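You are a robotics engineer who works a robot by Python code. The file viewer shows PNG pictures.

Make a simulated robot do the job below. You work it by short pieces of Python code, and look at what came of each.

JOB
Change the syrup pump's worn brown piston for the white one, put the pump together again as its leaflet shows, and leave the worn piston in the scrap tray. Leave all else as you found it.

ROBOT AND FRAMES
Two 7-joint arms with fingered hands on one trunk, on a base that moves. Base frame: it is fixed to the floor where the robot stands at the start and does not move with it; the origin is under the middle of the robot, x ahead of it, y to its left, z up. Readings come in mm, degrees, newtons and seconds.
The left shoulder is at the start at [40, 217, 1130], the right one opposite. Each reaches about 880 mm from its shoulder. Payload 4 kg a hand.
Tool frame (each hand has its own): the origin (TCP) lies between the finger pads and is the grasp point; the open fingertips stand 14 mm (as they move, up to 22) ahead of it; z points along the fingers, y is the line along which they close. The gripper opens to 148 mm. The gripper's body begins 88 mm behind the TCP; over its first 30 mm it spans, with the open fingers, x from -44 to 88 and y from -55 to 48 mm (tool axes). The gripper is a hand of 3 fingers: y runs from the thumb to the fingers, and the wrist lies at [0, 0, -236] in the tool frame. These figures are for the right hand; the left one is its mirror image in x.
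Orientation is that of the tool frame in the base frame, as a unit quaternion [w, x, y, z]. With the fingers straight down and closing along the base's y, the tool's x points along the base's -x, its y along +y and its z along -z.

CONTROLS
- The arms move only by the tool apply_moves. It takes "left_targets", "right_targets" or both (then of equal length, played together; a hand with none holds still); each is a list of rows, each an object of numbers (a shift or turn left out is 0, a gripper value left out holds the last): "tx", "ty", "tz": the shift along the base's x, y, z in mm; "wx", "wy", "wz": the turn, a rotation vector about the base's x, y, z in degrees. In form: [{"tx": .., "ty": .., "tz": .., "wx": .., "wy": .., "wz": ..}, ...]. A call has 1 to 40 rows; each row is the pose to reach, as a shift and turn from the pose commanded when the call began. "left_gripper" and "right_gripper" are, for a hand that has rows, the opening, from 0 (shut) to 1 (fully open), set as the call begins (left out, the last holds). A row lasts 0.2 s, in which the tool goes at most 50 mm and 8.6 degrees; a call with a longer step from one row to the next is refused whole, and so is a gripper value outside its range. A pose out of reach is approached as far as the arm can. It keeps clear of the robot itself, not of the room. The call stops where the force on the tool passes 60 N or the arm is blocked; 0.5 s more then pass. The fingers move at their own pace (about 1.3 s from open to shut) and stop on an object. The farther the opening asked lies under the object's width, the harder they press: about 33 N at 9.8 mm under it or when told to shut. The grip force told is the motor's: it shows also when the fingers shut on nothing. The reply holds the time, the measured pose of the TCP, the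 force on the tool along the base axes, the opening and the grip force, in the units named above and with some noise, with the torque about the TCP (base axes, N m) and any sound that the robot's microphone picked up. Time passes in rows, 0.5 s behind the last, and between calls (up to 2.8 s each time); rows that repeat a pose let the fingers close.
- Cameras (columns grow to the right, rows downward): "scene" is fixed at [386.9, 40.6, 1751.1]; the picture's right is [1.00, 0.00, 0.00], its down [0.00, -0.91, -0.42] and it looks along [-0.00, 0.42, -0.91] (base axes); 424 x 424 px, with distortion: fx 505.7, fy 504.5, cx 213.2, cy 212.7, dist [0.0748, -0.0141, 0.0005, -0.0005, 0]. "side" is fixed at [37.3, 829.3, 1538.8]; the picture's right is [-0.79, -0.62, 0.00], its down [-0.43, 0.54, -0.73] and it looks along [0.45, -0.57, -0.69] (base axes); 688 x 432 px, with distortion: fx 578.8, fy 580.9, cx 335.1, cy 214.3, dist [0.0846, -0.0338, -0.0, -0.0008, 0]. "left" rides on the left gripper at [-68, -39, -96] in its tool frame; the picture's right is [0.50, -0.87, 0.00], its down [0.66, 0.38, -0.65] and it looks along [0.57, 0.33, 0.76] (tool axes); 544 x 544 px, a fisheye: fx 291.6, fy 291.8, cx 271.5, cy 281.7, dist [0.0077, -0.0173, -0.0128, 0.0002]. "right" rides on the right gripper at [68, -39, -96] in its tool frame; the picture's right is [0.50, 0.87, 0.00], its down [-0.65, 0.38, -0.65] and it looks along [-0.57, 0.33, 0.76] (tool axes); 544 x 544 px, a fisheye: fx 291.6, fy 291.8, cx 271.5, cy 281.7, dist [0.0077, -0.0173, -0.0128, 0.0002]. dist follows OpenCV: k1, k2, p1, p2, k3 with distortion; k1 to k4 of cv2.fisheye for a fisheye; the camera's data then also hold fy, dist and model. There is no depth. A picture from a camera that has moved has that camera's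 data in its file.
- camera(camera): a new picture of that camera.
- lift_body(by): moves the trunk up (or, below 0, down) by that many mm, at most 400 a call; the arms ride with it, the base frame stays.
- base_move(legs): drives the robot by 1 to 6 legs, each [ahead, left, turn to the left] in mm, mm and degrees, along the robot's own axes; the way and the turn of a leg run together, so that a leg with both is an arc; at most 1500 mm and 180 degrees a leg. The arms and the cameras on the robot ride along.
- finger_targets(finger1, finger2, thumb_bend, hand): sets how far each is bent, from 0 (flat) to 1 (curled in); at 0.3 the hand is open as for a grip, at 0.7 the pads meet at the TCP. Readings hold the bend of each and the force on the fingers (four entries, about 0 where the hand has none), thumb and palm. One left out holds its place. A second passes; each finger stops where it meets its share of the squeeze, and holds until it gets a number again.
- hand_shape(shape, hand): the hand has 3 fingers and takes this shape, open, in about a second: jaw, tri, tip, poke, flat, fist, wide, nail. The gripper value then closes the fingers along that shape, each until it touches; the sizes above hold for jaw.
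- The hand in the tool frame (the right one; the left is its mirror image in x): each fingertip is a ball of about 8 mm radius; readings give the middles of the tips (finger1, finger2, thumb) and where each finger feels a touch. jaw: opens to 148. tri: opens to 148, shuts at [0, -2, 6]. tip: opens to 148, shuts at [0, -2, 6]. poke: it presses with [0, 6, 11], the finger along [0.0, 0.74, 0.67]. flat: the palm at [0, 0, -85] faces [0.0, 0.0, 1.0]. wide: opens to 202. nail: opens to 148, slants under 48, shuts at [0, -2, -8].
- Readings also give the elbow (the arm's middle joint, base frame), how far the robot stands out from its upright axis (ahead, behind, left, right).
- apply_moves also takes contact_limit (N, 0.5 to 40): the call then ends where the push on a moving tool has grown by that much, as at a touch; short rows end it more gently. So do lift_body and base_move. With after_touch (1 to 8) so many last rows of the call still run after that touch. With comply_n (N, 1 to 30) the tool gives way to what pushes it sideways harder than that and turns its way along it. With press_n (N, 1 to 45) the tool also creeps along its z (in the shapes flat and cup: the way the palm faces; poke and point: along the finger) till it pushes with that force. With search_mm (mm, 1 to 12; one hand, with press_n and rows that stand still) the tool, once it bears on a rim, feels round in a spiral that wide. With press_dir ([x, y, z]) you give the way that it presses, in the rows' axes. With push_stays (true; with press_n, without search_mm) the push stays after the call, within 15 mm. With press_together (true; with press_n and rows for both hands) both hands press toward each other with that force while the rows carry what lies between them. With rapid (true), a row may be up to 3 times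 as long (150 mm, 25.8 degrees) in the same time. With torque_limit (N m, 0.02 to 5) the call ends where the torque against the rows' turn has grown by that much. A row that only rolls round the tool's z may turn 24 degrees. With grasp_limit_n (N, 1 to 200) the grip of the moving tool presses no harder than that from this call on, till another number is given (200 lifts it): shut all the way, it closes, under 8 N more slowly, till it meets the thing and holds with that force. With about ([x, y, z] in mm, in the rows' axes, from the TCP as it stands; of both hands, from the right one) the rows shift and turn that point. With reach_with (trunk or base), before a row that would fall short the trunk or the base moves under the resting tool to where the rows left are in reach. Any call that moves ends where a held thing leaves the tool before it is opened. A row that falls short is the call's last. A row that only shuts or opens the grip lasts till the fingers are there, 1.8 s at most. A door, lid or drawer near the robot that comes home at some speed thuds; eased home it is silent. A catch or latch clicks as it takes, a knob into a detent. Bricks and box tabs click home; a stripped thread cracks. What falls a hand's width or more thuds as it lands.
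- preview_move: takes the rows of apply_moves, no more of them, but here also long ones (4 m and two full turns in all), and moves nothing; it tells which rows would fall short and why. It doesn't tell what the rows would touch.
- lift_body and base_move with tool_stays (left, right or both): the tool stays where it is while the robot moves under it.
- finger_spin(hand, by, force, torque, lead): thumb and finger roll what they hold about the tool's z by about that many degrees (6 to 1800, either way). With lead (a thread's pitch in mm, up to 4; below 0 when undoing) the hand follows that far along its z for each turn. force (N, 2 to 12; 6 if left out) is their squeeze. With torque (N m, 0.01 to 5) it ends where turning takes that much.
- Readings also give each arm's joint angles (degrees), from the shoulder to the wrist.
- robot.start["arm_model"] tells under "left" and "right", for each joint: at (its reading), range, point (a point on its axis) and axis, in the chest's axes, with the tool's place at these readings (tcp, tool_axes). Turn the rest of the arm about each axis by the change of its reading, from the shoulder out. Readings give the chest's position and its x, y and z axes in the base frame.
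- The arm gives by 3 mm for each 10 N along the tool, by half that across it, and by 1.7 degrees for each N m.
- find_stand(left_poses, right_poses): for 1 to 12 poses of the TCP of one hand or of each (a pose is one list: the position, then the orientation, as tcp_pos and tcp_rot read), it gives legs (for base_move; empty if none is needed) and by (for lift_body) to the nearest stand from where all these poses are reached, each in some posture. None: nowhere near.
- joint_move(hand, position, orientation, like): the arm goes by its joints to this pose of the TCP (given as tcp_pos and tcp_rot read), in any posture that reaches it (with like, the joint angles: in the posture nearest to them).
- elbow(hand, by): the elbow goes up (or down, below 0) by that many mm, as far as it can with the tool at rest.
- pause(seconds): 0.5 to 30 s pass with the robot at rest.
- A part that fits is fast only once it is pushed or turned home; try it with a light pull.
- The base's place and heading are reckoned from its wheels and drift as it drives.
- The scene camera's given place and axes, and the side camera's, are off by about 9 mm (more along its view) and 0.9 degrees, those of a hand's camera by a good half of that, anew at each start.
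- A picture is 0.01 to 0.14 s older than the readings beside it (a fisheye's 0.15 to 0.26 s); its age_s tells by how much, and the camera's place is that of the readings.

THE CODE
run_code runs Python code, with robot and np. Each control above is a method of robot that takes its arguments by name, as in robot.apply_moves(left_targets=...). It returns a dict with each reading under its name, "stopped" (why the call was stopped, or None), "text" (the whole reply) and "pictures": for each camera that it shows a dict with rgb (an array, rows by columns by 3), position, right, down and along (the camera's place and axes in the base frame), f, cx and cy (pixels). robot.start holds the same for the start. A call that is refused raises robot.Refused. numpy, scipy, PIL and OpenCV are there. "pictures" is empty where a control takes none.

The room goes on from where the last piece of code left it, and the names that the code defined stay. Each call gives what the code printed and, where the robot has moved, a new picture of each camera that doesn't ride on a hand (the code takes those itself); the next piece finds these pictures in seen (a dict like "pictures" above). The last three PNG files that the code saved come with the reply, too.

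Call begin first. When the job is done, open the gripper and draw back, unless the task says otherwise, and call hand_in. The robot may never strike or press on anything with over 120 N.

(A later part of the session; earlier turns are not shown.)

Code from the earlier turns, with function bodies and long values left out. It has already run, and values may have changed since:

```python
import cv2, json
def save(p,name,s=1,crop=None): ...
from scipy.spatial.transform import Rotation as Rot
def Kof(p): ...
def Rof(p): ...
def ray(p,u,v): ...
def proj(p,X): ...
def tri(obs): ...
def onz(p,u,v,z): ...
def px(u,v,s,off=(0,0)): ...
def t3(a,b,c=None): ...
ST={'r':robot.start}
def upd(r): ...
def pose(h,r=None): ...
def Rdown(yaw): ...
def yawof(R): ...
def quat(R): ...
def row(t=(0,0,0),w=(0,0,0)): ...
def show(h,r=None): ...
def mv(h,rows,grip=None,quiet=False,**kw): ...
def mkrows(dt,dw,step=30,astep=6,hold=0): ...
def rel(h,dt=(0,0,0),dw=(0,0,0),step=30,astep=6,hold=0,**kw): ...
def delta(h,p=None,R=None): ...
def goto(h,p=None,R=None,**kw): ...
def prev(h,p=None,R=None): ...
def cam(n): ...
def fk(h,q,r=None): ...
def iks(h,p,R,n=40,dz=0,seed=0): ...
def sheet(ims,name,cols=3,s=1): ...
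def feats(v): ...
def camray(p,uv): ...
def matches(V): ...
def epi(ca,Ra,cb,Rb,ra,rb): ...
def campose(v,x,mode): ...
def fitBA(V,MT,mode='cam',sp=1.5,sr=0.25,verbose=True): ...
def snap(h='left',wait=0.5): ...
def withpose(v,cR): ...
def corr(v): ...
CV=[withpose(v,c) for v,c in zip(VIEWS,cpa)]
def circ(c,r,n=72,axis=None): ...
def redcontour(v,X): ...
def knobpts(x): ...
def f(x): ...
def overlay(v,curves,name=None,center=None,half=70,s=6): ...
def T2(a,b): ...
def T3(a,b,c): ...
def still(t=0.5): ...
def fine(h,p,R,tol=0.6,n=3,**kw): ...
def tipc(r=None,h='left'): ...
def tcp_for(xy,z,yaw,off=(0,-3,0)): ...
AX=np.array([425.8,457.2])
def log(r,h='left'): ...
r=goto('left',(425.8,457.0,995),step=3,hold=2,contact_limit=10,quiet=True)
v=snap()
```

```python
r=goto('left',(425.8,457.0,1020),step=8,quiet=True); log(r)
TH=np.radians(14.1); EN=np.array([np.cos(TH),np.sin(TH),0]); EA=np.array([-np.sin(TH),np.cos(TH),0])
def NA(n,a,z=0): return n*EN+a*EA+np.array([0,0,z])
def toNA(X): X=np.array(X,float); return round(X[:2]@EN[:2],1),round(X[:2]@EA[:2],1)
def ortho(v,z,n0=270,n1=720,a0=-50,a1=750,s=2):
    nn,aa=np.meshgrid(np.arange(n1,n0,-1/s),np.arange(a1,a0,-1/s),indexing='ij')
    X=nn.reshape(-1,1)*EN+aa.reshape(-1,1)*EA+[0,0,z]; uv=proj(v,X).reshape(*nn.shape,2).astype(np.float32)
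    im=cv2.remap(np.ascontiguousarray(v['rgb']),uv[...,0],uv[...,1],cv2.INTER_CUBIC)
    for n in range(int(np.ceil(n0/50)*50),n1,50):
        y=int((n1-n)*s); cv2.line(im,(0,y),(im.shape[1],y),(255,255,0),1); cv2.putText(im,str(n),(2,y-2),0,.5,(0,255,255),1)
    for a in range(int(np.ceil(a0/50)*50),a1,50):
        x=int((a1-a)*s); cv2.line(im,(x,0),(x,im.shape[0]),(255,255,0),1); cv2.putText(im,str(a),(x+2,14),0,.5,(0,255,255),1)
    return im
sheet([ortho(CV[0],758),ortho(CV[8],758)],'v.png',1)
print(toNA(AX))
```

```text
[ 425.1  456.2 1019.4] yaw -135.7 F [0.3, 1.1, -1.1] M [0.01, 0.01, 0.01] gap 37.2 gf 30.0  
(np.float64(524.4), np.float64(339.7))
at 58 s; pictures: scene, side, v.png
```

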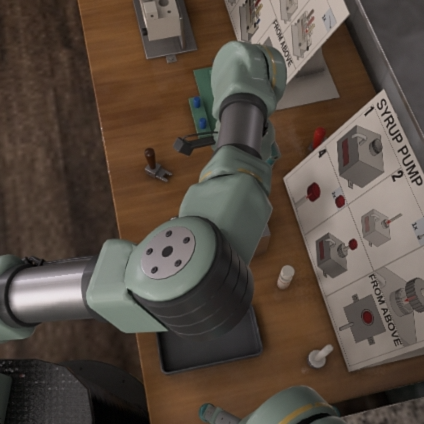

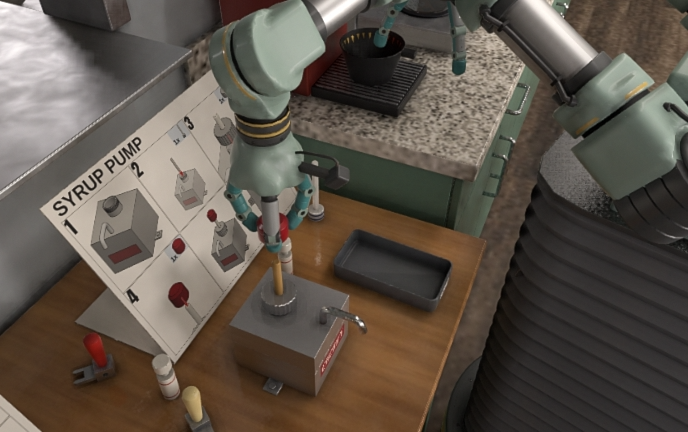

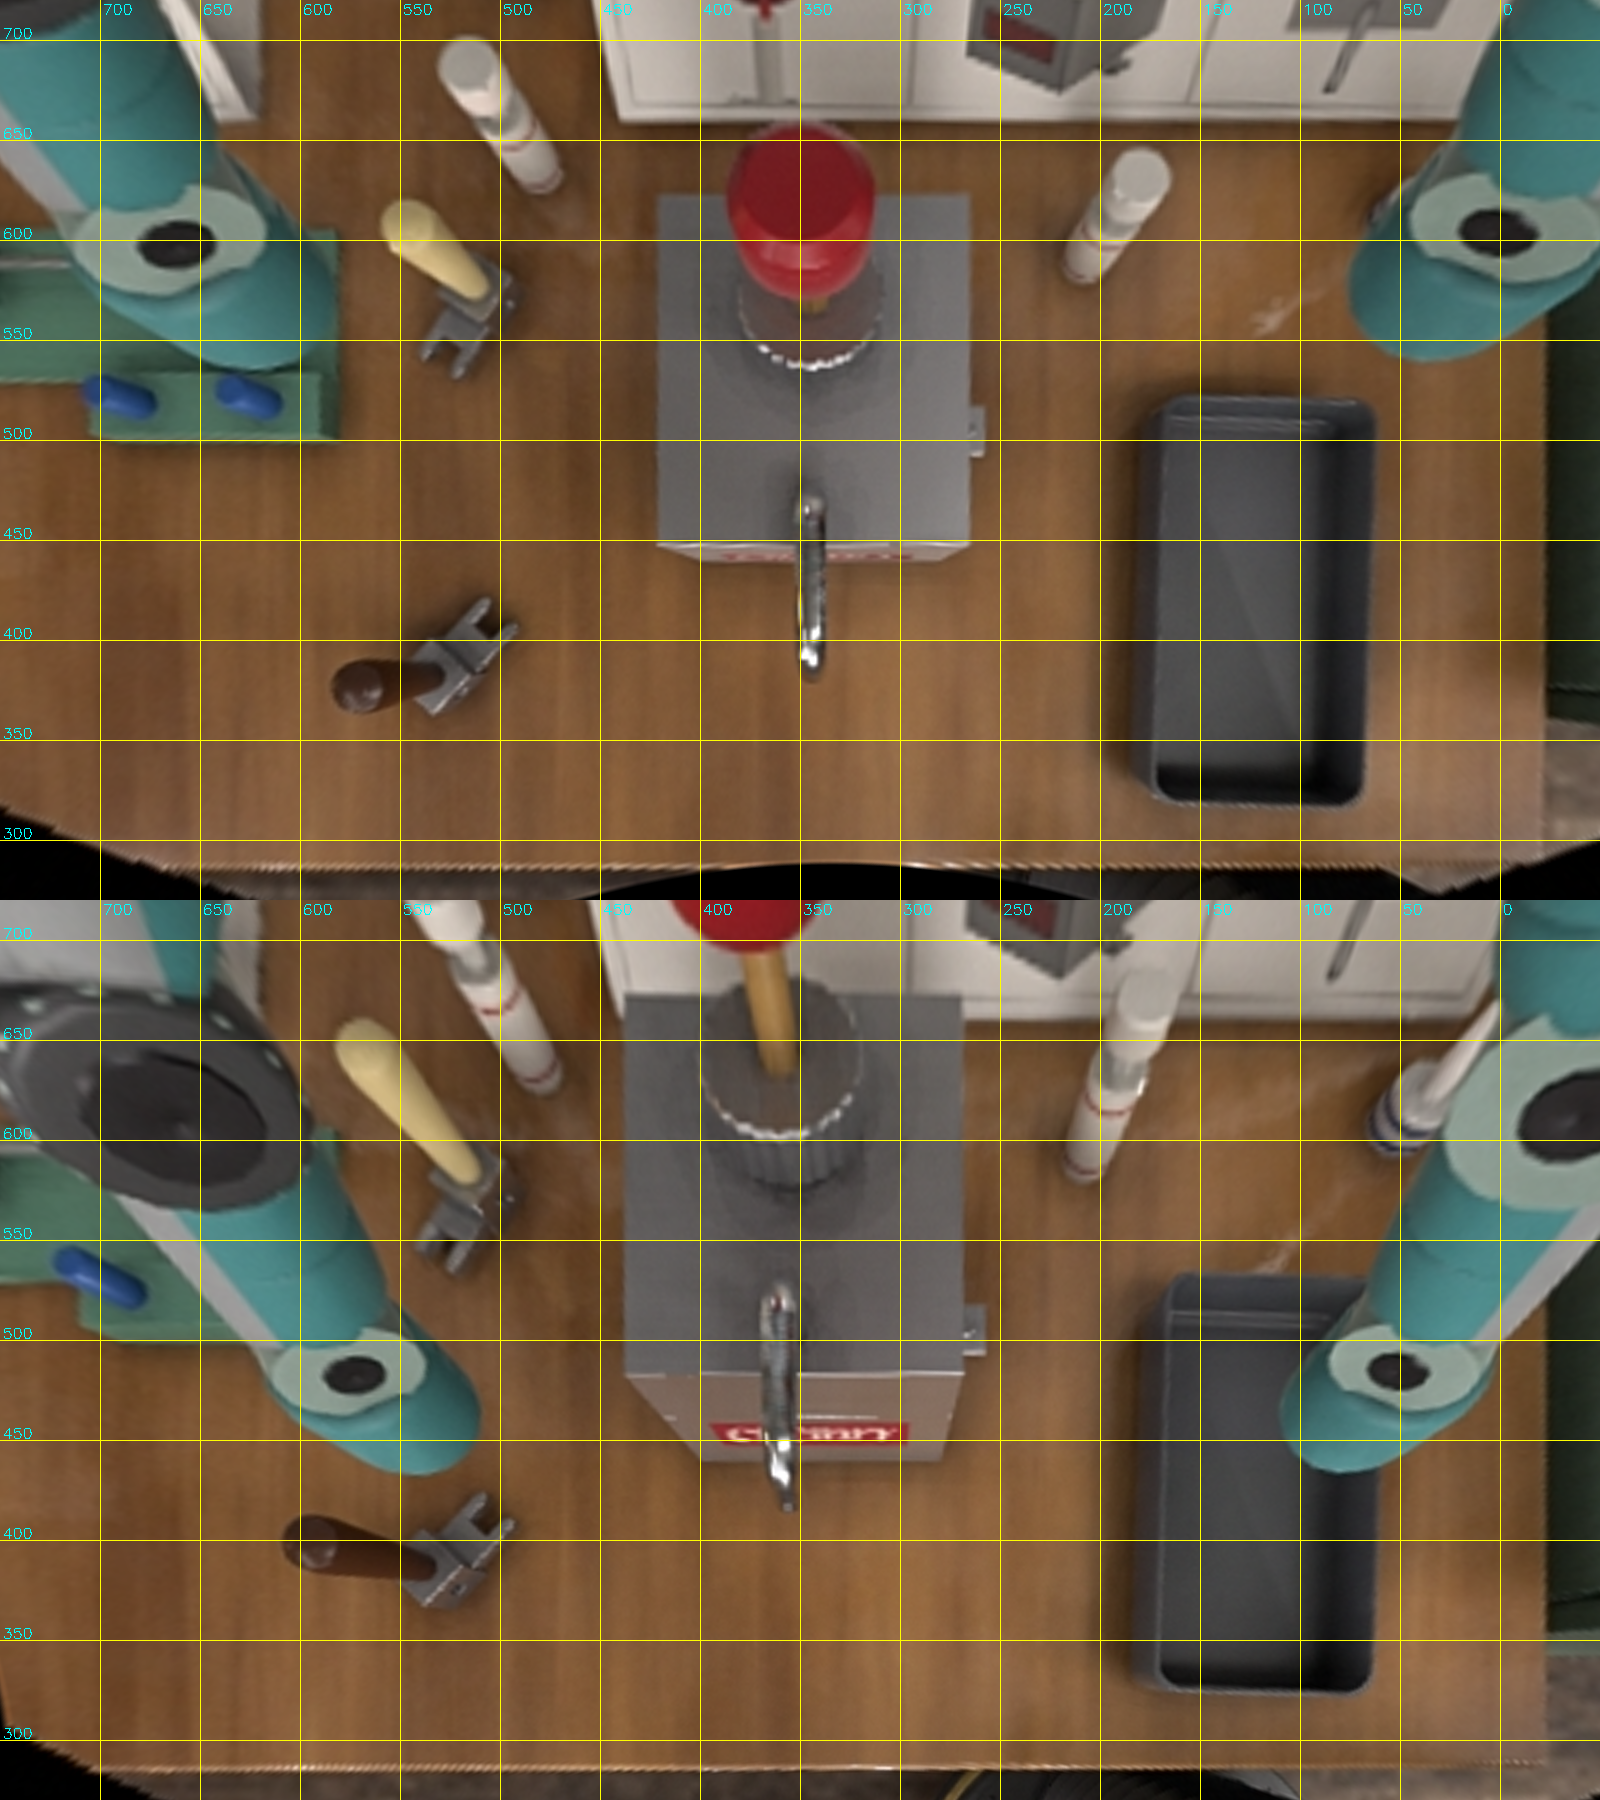

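```python
KS=NA(345,250)[:2]; CS=NA(342,438)[:2]; print(KS,CS)
def prevpath(h,pts):
    p0,Rc=pose(h); rows=[]; pa,Ra=p0,Rc
    for p,R in pts:
        p=np.array(p,float); dw=(R*Ra.inv()).as_rotvec(degrees=True)
        n=int(max(1,np.ceil(np.linalg.norm(p-pa)/45),np.ceil(np.linalg.norm(dw)/8)))
        for i in range(1,n+1):
            rows.append(row(pa+(p-pa)*i/n-p0,(Rot.from_rotvec(dw*i/n,degrees=True)*Ra*Rc.inv()).as_rotvec(degrees=True)))
        pa,Ra=p,R
    print(robot.preview_move(**{h+'_targets':rows})['text'])
prevpath('left',[(np.r_[KS,1000],Rdown(-136)),(np.r_[KS,770],Rdown(-136))])
prevpath('left',[(np.r_[CS,1000],Rdown(-136)),(np.r_[CS,770],Rdown(-136))])
prevpath('right',[((340,-150,1130),Rdown(0))])
for s in sorted(iks('left',np.r_[KS,775.],Rdown(-136),n=16),key=lambda s:s[1][1]): print(s)
pr2=cam('right'); save(pr2,'right.png',2)
```

```text
[273.70209233 326.51518289] [224.99285407 508.12027673]
left hand would fall short: row 7, 8, 9, 10, 11 (row 7: joint 4 at its end (1 is at the shoulder); short by 36.0 mm and 0.0 degrees; another posture of the arm reaches the last pose; with reach_with the robot looks for a place from which the rows are in reach)
left fingertips at the last pose, as now bent (base frame): [[268.0, 304.0, 765.0], [298.0, 333.0, 765.0], [258.0, 344.0, 766.0]]
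every row is in reach
left fingertips at the last pose, as now bent (base frame): [[219.0, 485.0, 765.0], [249.0, 514.0, 765.0], [209.0, 526.0, 766.0]]
every row is in reach
right fingertips at the last pose, as now bent (base frame): [[267.0, -109.0, 1125.0], [409.0, -109.0, 1125.0], [338.0, -232.0, 1125.0]]
(array([  91.,  -23.,  123.,  141.,  -41.,  -82., -145.]), array([ 387.,   96., 1121.]))
(array([  92.,  -22.,  124.,  141.,  -42.,  -80., -146.]), array([ 388.,  100., 1127.]))
(array([ 109.,   69., -145.,  140., -136.,   72., -171.]), array([ 187.,  550., 1155.]))
(array([ 108.,   70., -144.,  141., -137.,   74., -172.]), array([ 184.,  551., 1151.]))
(array([ 108.,   70., -144.,  141., -137.,   74., -172.]), array([ 184.,  551., 1151.]))
(array([  81.,   76., -110.,  141.,   91.,  -88.,   48.]), array([ 153.,  562., 1101.]))
(array([  61.,   77.,  -88.,  141., -143.,   94.,  172.]), array([ 140.,  563., 1076.]))
at 58 s; pictures: scene, side, right.png
```

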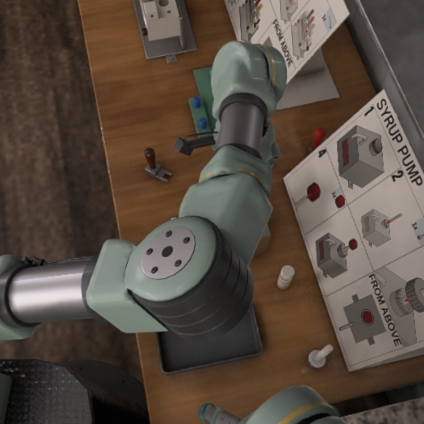

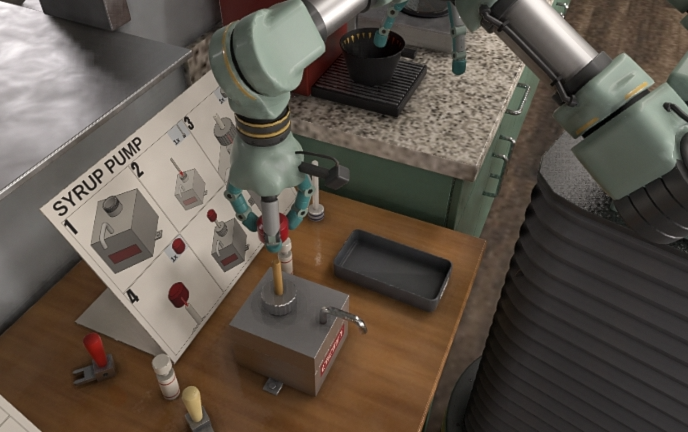

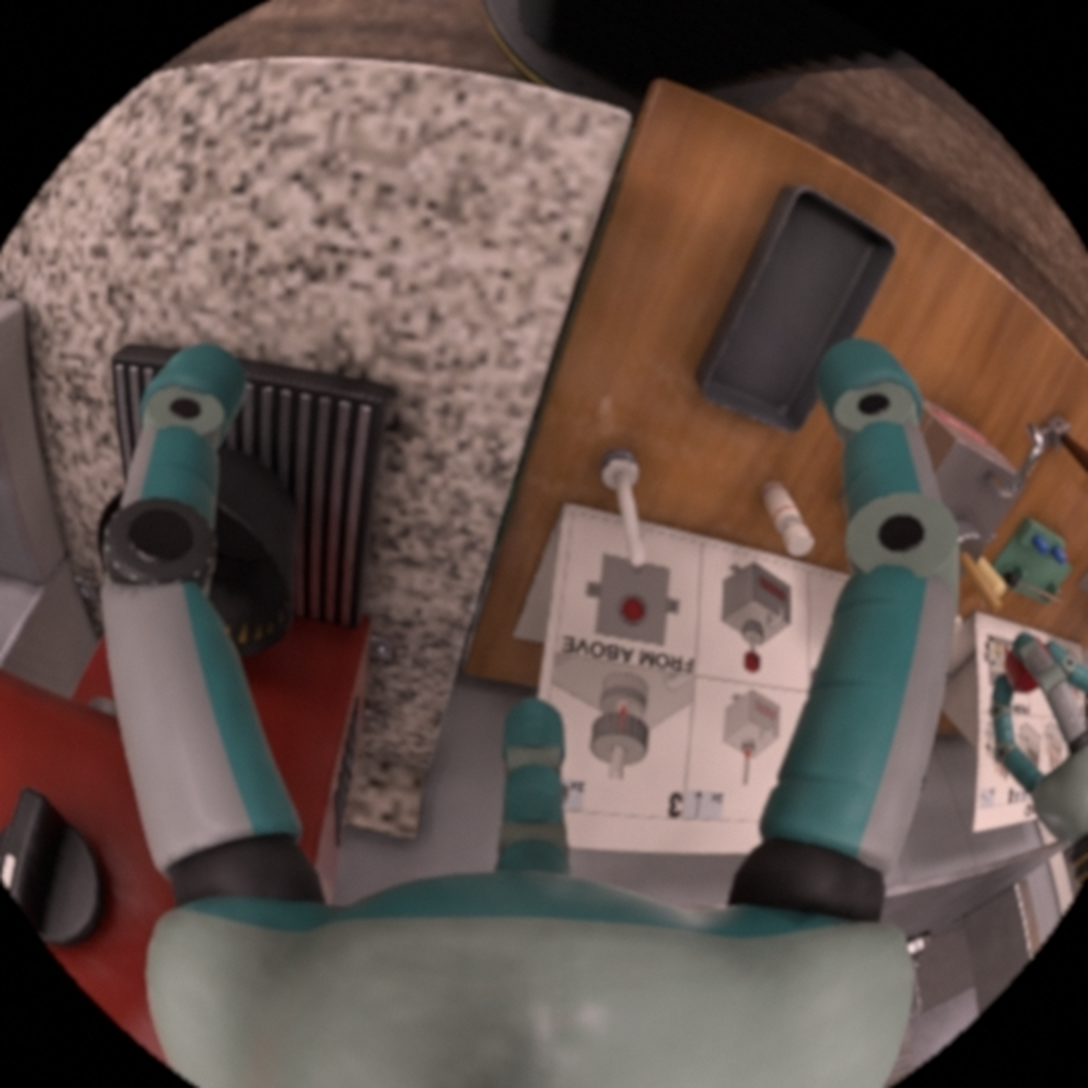

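```python
KS=NA(385,660)[:2]
prevpath('left',[(np.r_[KS,1010],Rdown(-136)),(np.r_[KS,770],Rdown(-136))])
r=goto('right',(340,-150,1130),Rdown(0))
r=goto('left',np.r_[KS,1015],Rdown(-136),step=25); print(r['left_joint angles'],r['left_elbow'])
v=snap(); save(v,'left.png',2)
```

```text
every row is in reach
left fingertips at the last pose, as now bent (base frame): [[207.0, 711.0, 765.0], [237.0, 740.0, 765.0], [197.0, 752.0, 766.0]]
right t 60.7 pos [ 335.8 -150.8 1130.7] yaw -0.1 z [ 0.006 -0.    -1.   ] F [0.6, 0.1, 0.0] M [-0.01, -0.01, 0.01] gap 148.0 gf 0.0 stop: None
left t 64.0 pos [ 210.7  738.1 1013.3] yaw -136.2 z [ 0.001 -0.004 -1.   ] F [-0.4, 0.5, -0.5] M [-0.03, -0.05, 0.0] gap 36.9 gf 29.5 stop: None
[130.7, 37.7, 93.1, 71.8, 23.3, 89.7, 4.1] [243.8, 463.5, 1306.4]
at 64 s; pictures: scene, side, left.png
```

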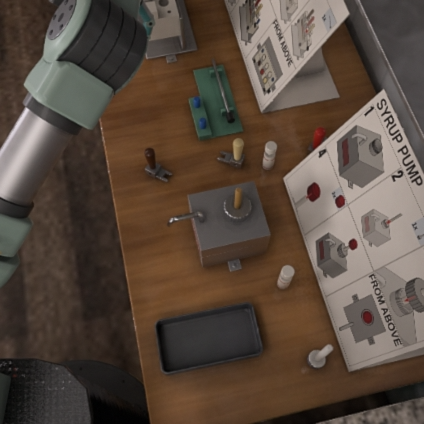

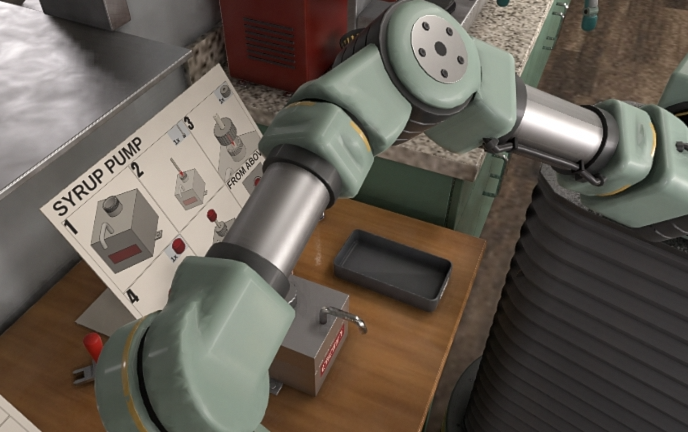

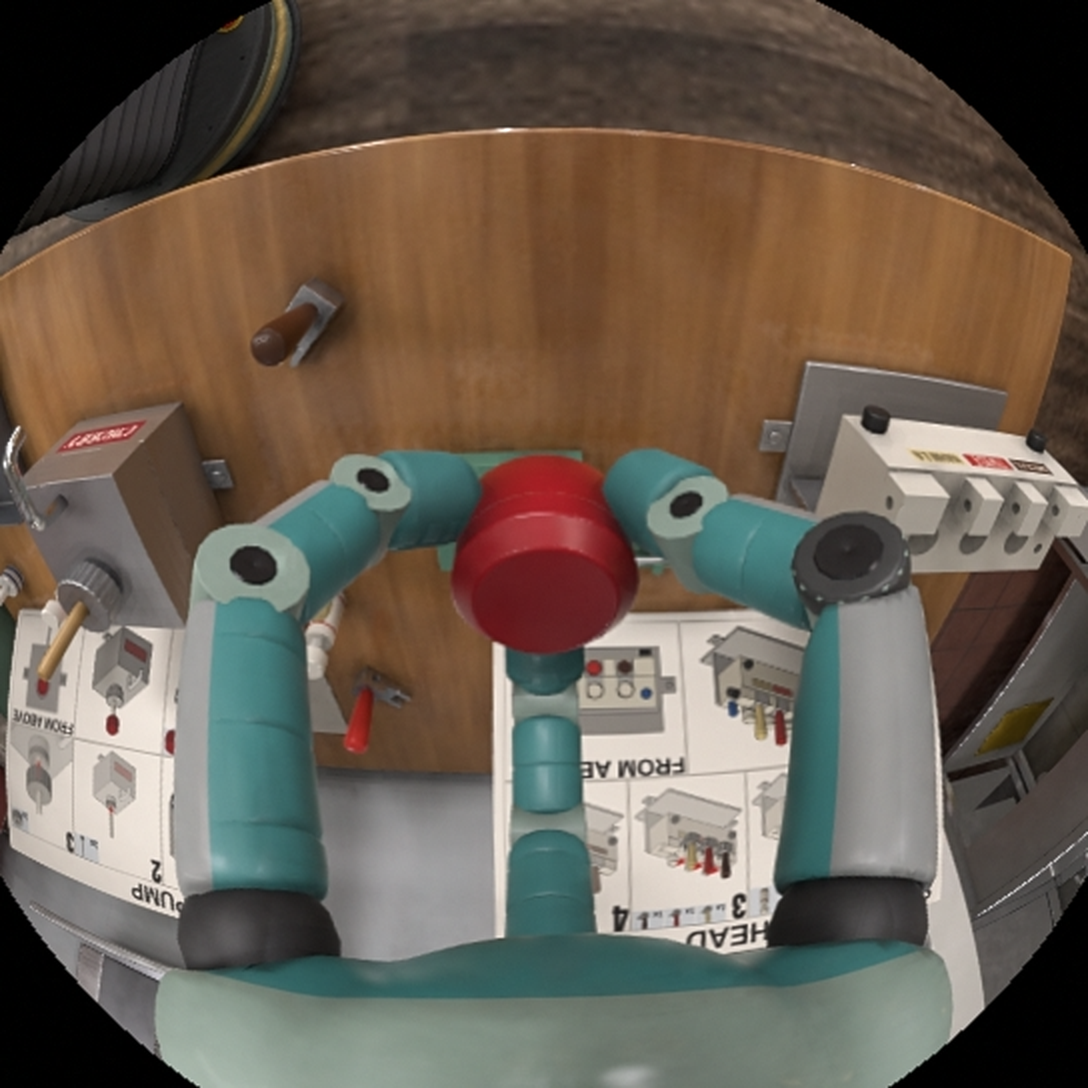

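```python
r=goto('left',np.r_[KS,810],Rdown(-136),step=25,hold=1); print(r['left_joint angles'],r['left_elbow'])
fine('left',np.r_[KS,800],Rdown(-136))
r=rel('left',(0,0,-40),step=2,contact_limit=3,quiet=True); log(r)
r=still(); log(r); print(r['left_finger forces'],r['left_touch'])
v=snap(); save(v,'left.png',2)
```

```text
left t 66.9 pos [214.5 731.7 810.5] yaw -136.3 z [ 0.001 -0.002 -1.   ] F [0.0, 0.5, -0.5] M [-0.01, 0.0, -0.03] gap 36.6 gf 30.1 stop: None
[109.4, 46.1, 117.3, 75.7, 44.9, 65.0, 6.2] [264.2, 498.6, 1194.4]
left t 71.0 pos [211.3 735.7 798.6] yaw -136.2 z [-0.003 -0.008 -1.   ] F [-0.9, -1.4, -0.6] M [0.03, -0.02, 0.01] gap 36.6 gf 30.5 stop: None
[213.7 734.1 776.8] yaw -136.2 F [0.2, 1.0, 1.1] M [0.0, 0.0, -0.02] gap 36.6 gf 30.3 stopped in row 15 (left hand): the force on the tool changed by as much as was asked; the commanded pose now lies on the row's line, as far along as the tool got ["stopped in row 15 (left hand): the force on the tool changed by as much as was asked; the commanded pose now lies on the row's line, as far along as the tool got"]
[213.8 734.  776.9] yaw -136.2 F [-0.16, 0.03, 0.79] M [0.02, 0.02, -0.03] gap 36.3 gf 29.9  
[27.2, 26.3, 0.0, 0.0, 26.6, 0.1] [[-17.3, 9.2, 5.1], [17.5, 10.6, 3.9], [1.2, -19.4, 4.7]]
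at 75 s; pictures: scene, side, left.png
```

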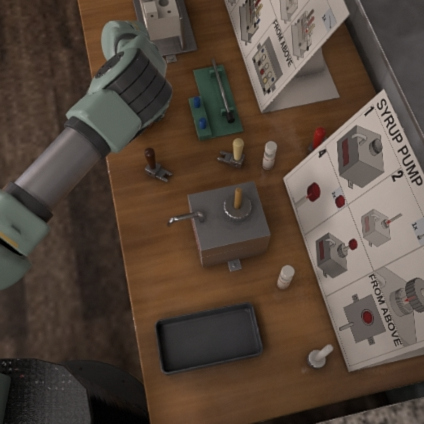

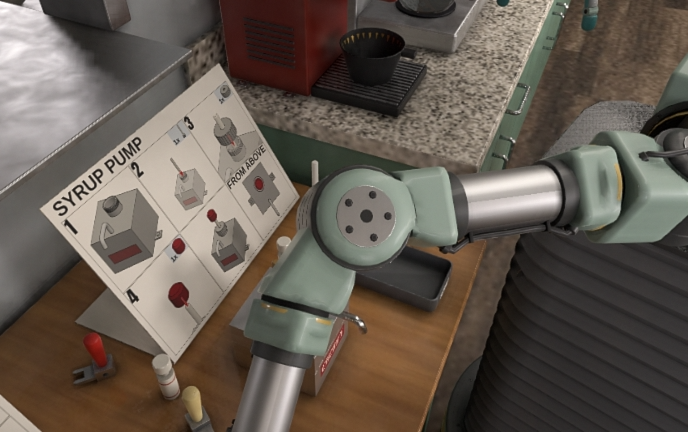

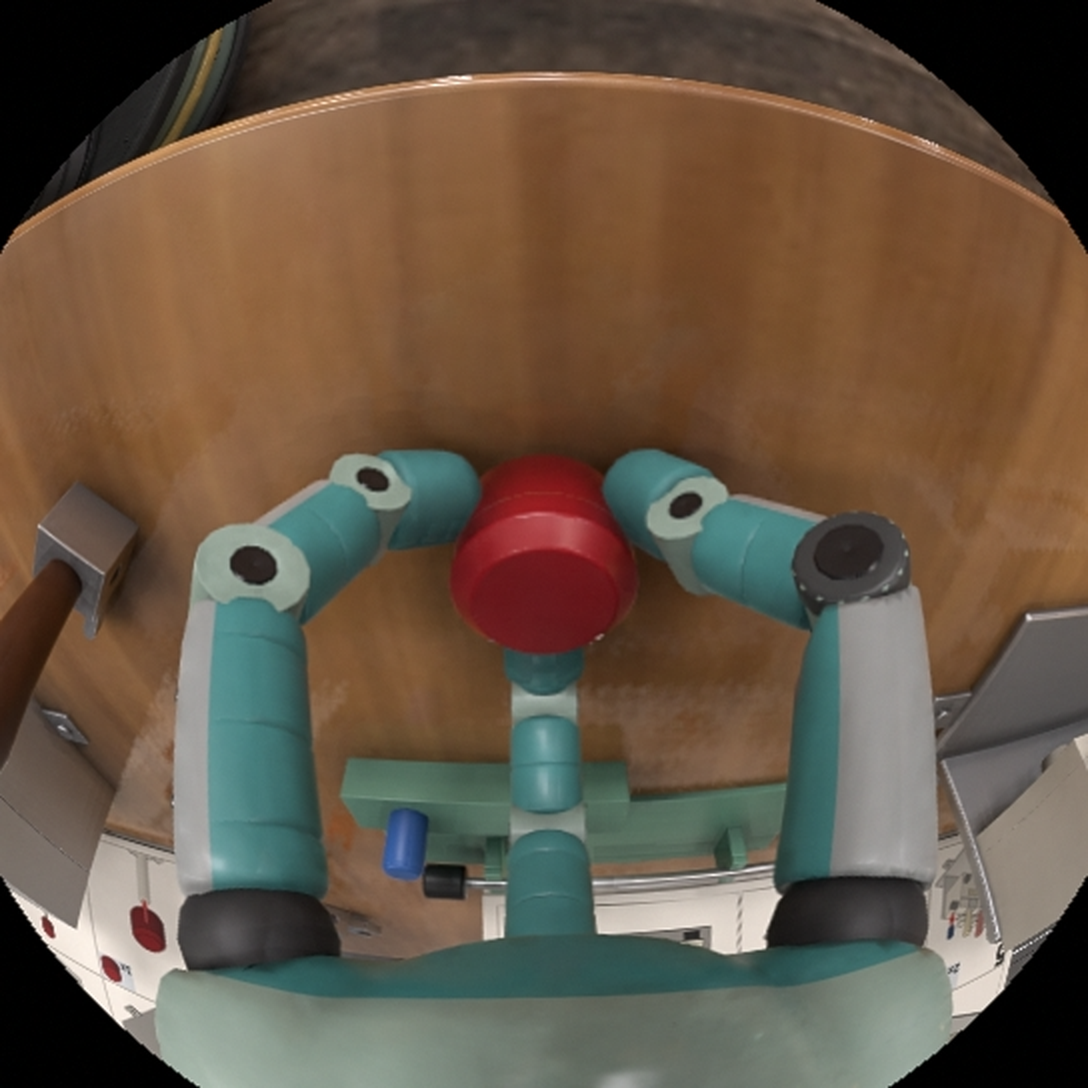

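```python
KNOB_PARK=pose('left')[0].copy()
r=mv('left',[row()]*4,grip=0.40)
r=rel('left',(0,0,40),step=8); vk=snap(); save(vk,'k.png',3,(122,100,422,400))
goto('left',np.r_[KS,1020],Rdown(-136),step=30)
goto('left',(340,420,1020),Rdown(-136),step=30,grip=0.6)
va=snap()
goto('left',np.r_[AX,1020],Rdown(-136),step=30)
fine('left',np.r_[AX,1000],Rdown(-136))
vb=snap()
x,y=AX
sheet([overlay(corr(v),[circ((x,y,957),5.5),circ((x,y,890),26),circ((x,y,866),26)],center=(x,y,915),half=90,s=5) for v in (va,vb)],'v.png',2)
```

```text
left t 77.2 pos [213.  734.  775.4] yaw -136.2 z [-0.003 -0.008 -1.   ] F [-0.6, 0.5, -0.1] M [0.01, -0.02, 0.03] gap 58.2 gf 0.0 stop: None
left t 78.7 pos [212.9 732.4 815.7] yaw -136.2 z [-0.003 -0.008 -1.   ] F [-1.5, -0.2, 0.6] M [0.0, 0.01, 0.0] gap 58.0 gf 0.1 stop: None
left t 81.2 pos [ 216.9  735.8 1019.6] yaw -135.6 z [-0.003  0.001 -1.   ] F [-1.1, -0.3, -0.4] M [-0.01, -0.03, -0.03] gap 58.4 gf 0.0 stop: None
left t 84.9 pos [ 333.2  422.1 1020.2] yaw -136.2 z [ 0.007  0.005 -1.   ] F [-0.6, -0.2, -0.6] M [0.02, -0.03, 0.02] gap 88.4 gf 0.1 stop: None
left t 86.8 pos [ 426.4  457.7 1016.1] yaw -136.2 z [-0.003  0.003 -1.   ] F [-0.9, -0.4, -0.2] M [-0.01, -0.03, 0.01] gap 88.4 gf 0.2 stop: None
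left t 91.2 pos [ 425.3  456.4 1001.8] yaw -136.2 z [ 0.007 -0.006 -1.   ] F [-0.7, -1.0, 0.3] M [0.01, 0.0, 0.05] gap 88.4 gf 0.1 stop: None
at 92 s; pictures: scene, side, k.png, v.png
```

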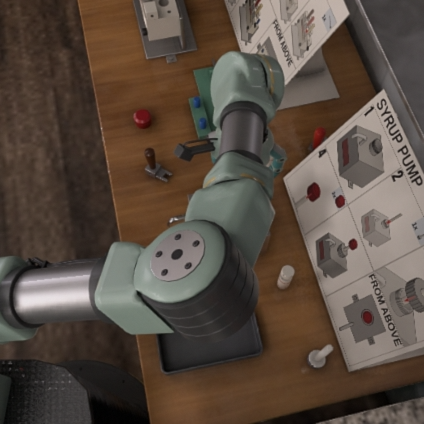

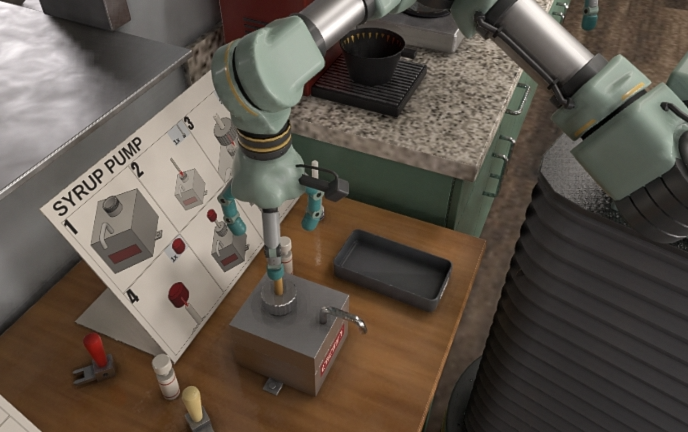

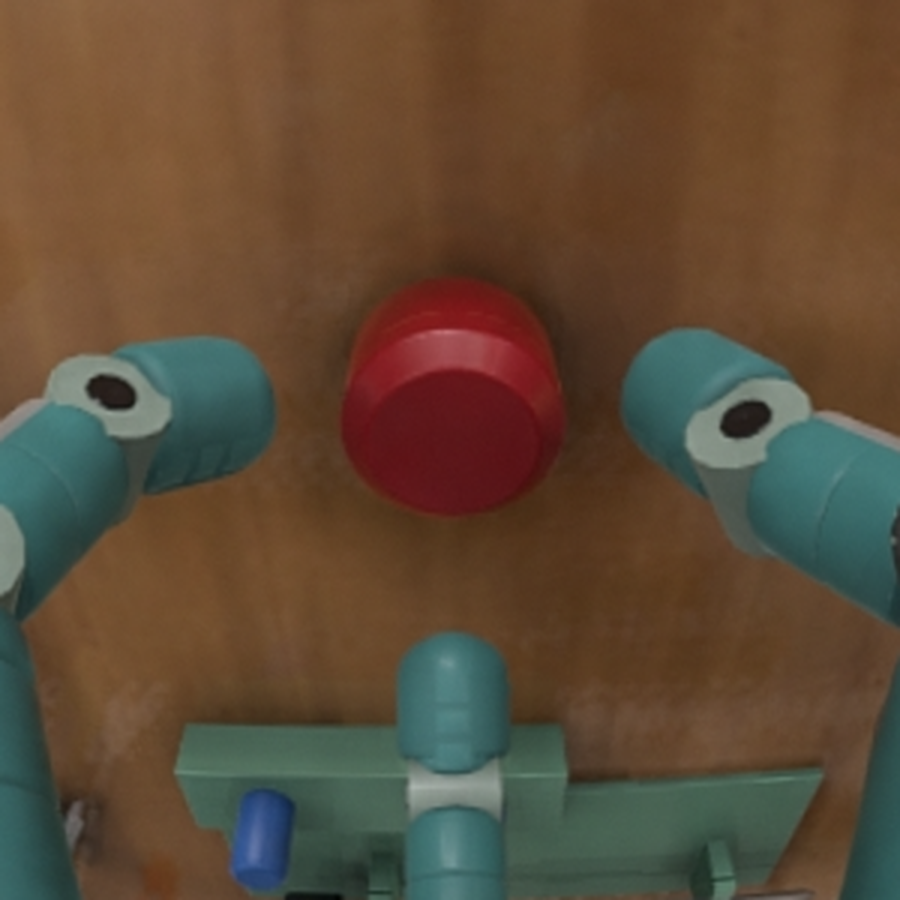

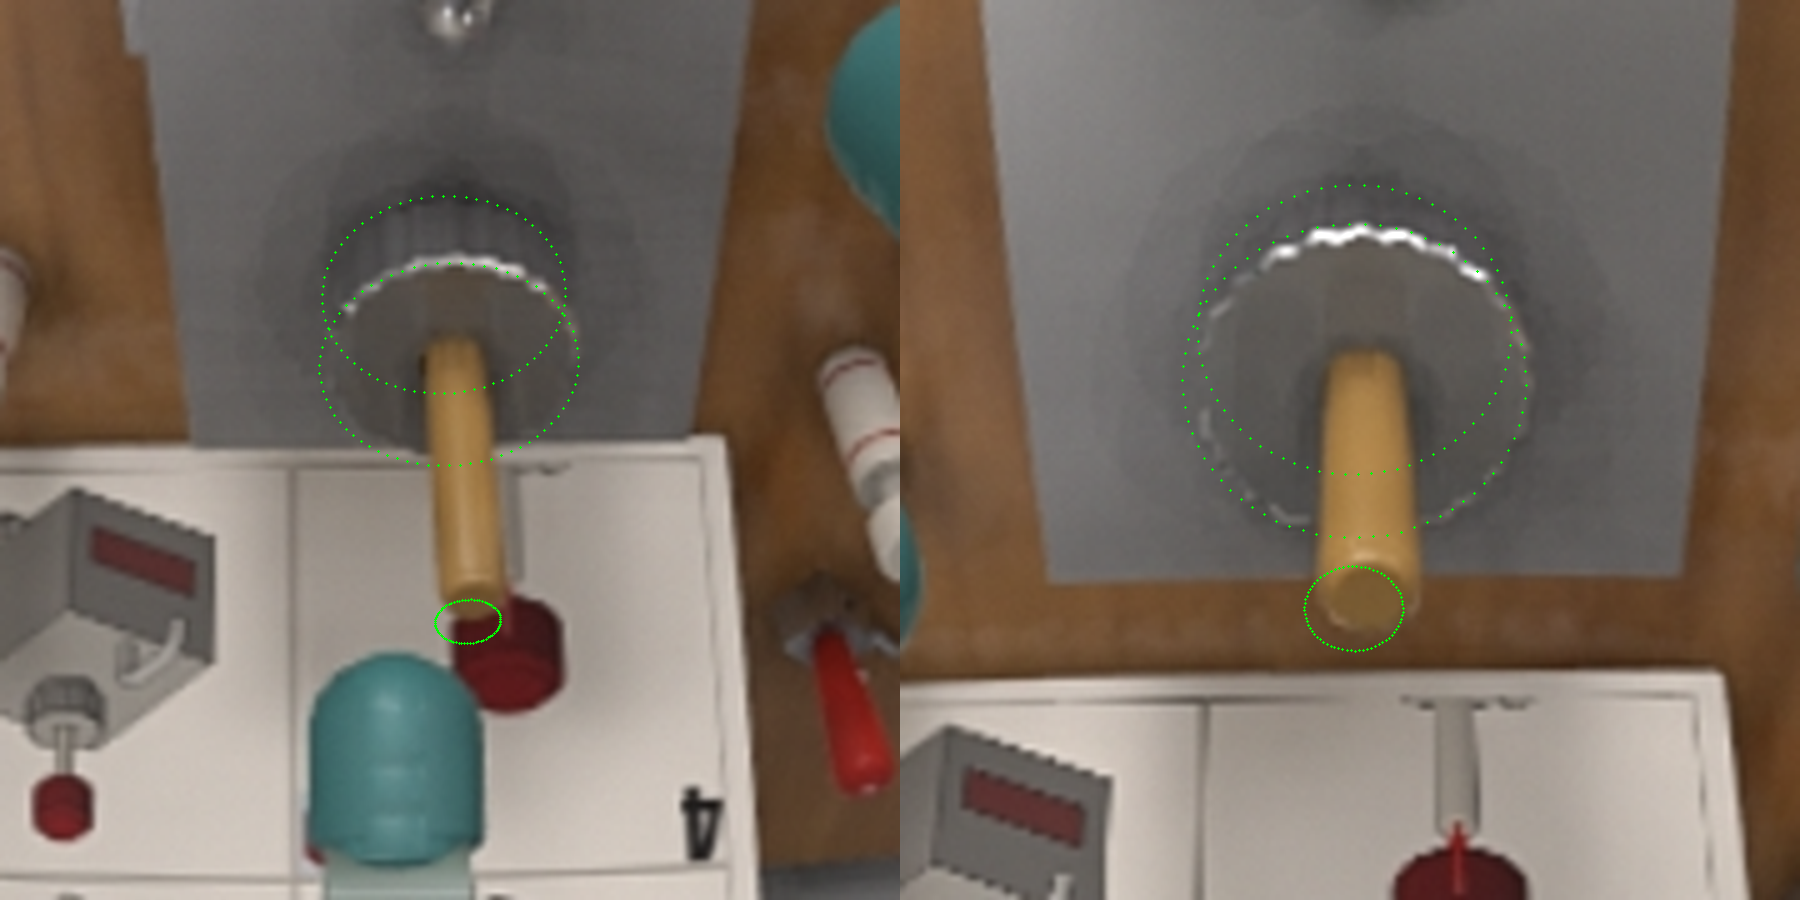

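```python
r=mv('left',[row()]*3,grip=0.47,quiet=True)
r=goto('left',np.r_[AX,915],Rdown(-136),step=10,contact_limit=5)
fine('left',np.r_[AX,900],Rdown(-136),n=2)
r=goto('left',np.r_[AX,884],Rdown(-136),step=4,contact_limit=4,hold=1)
r=still(); log(r); print(r['left_finger forces'])
vc0=snap()
r=mv('left',[row()],grip=0.0,grasp_limit_n=10,quiet=True)
r=still(1); log(r); print(r['left_finger forces'],r.get('left_touch'),tipc())
vc1=snap()
sheet([v['rgb'][110:410,122:422] for v in (vc0,vc1)],'v.png',2,3)
save(cam('side'),'side.png',6,(190,190,400,370))
```

```text
left t 97.0 pos [425.1 459.1 913. ] yaw -135.8 z [ 0.002  0.005 -1.   ] F [-0.2, -0.1, 0.0] M [-0.04, 0.02, -0.01] gap 69.8 gf 0.0 stop: None
left t 99.9 pos [426.4 456.3 900.3] yaw -136.3 z [-0.001  0.004 -1.   ] F [0.0, -0.1, 0.5] M [0.02, 0.02, 0.02] gap 69.9 gf 0.1 stop: None
left t 101.4 pos [425.7 455.5 884.6] yaw -135.8 z [ 0.003 -0.003 -1.   ] F [0.2, 0.1, 0.7] M [-0.01, 0.02, 0.04] gap 69.9 gf 0.0 stop: None
[425.6 455.5 884.8] yaw -135.8 F [-0.15, 0.01, 0.29] M [0.01, -0.04, -0.01] gap 69.9 gf 0.0  
[0.1, 0.0, 0.1, 0.1, 0.0, 0.0]
[425.3 455.7 884.6] yaw -135.7 F [-1.27, 0.01, -0.09] M [0.01, 0.02, 0.04] gap 47.9 gf 10.5  
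[7.3, 8.2, 0.1, 0.1, 9.8, 0.0] [[-21.1, 11.6, 4.5], [24.2, 12.6, 4.9], [1.4, -25.8, 5.9]] (array([ 1.5, -0.6,  5. ]), 31.6, array([426. , 457.1, 879.6]))
at 106 s; pictures: scene, side, v.png, side.png
```

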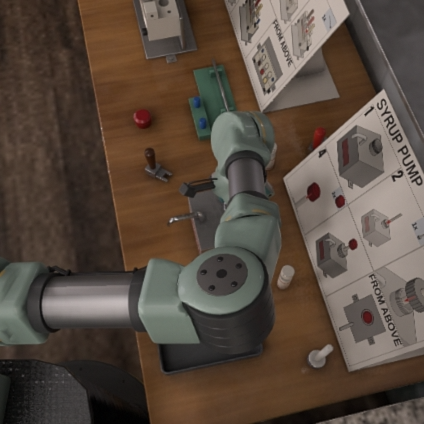

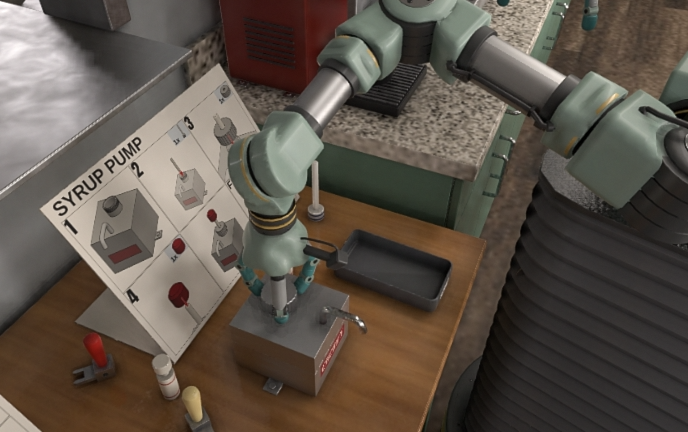

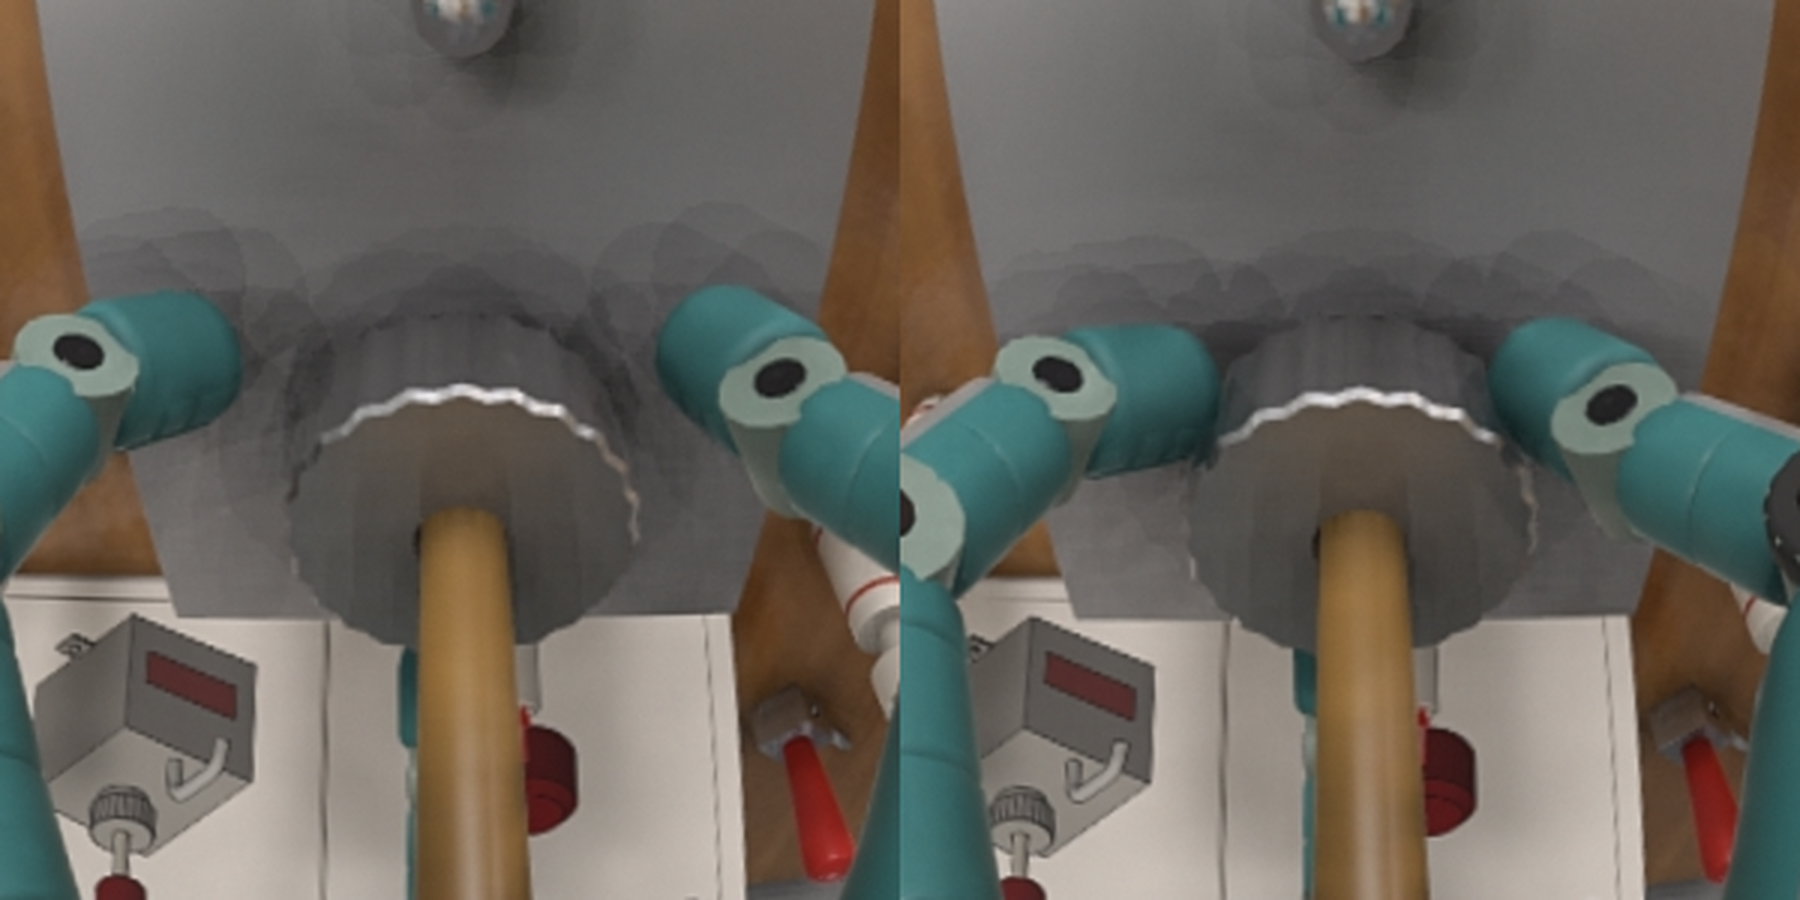

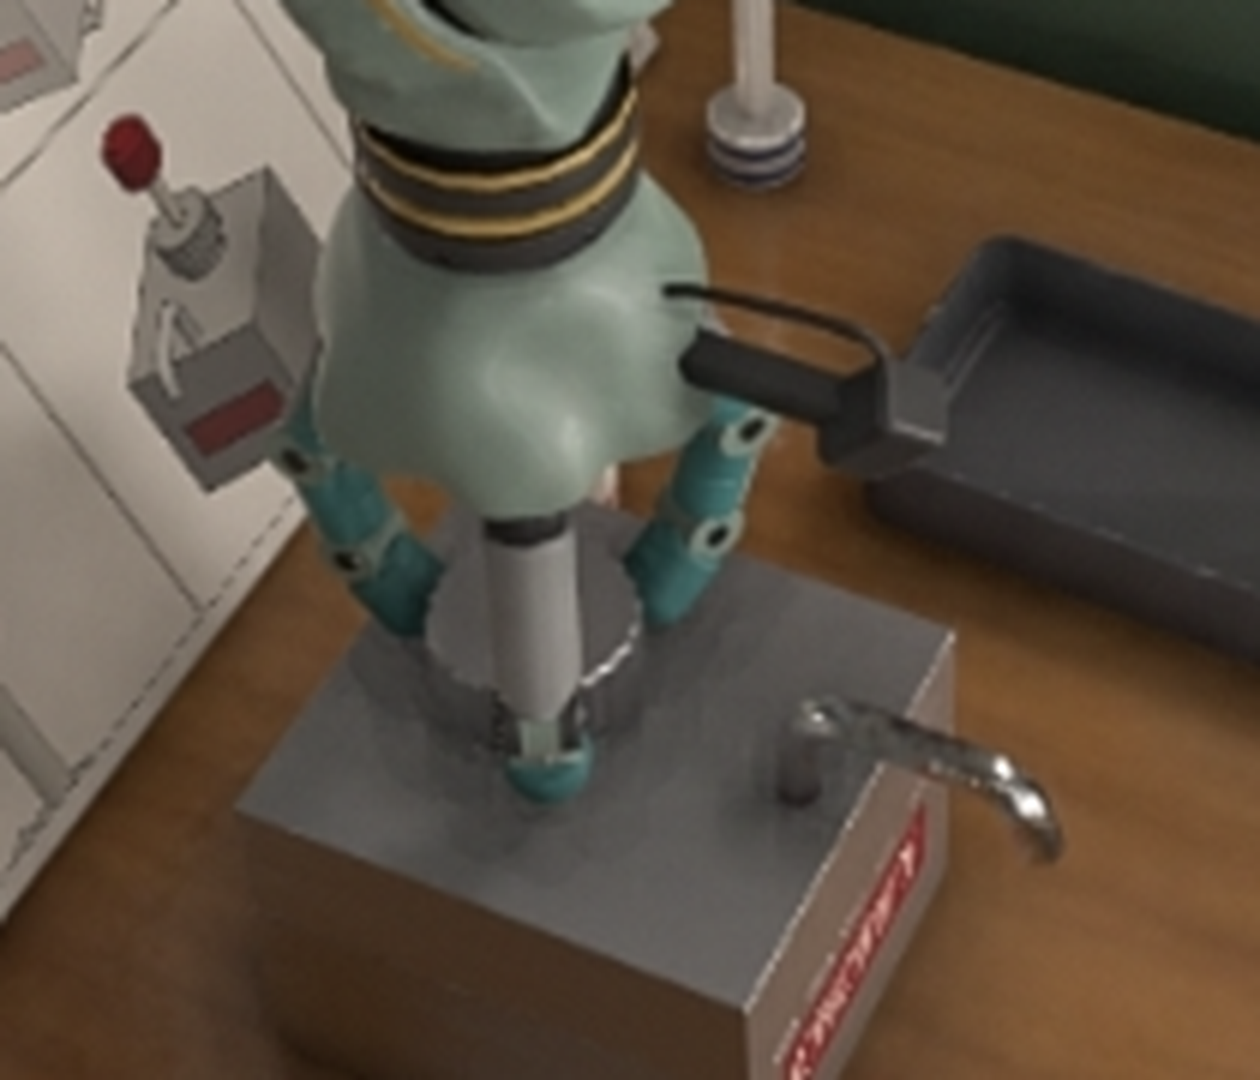

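```python
REF_COLLAR=vc1; REF_COLLAR_POSE=pose('left')
r=mv('left',[row()]*3,grip=0.0,grasp_limit_n=22,quiet=True); log(r)
r=mv('left',[row((0.3*min(i,2),0.6*min(i,2),0.7*i)) for i in range(1,8)]+[row((.6,1.2,4.9))]*2,contact_limit=8,quiet=True); log(r)
r=still(); log(r); print(r['left_finger forces'],r.get('left_touch'),tipc())
vc2=snap()
sheet([v['rgb'][110:410,122:422] for v in (vc1,vc2)],'v.png',2,3)
```

```text
[424.1 455.4 883.5] yaw -135.8 F [-1.79, -0.54, 0.1] M [0.01, -0.02, 0.04] gap 47.5 gf 22.5  
[424.2 455.3 883.5] yaw -135.7 F [-2.1, -0.9, -0.3] M [0.04, 0.01, -0.03] gap 47.5 gf 22.6 stopped in row 8 (left hand): the force on the tool changed by as much as was asked; the commanded pose now lies on the row's line, as far along as the tool got ["stopped in row 8 (left hand): the force on the tool changed by as much as was asked; the commanded pose now lies on the row's line, as far along as the tool got"]
[424.2 455.3 883.5] yaw -135.7 F [-1.63, -1.24, 0.48] M [0.03, -0.01, -0.03] gap 47.5 gf 22.0  
[17.8, 20.4, 0.0, 0.0, 21.9, 0.0] [[-20.8, 11.4, 4.7], [23.8, 12.1, 5.3], [1.6, -27.2, 6.7]] (array([ 1.4, -1. ,  5.4]), 30.4, array([424.5, 456.9, 878.1]))
at 109 s; pictures: scene, side, v.png
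```

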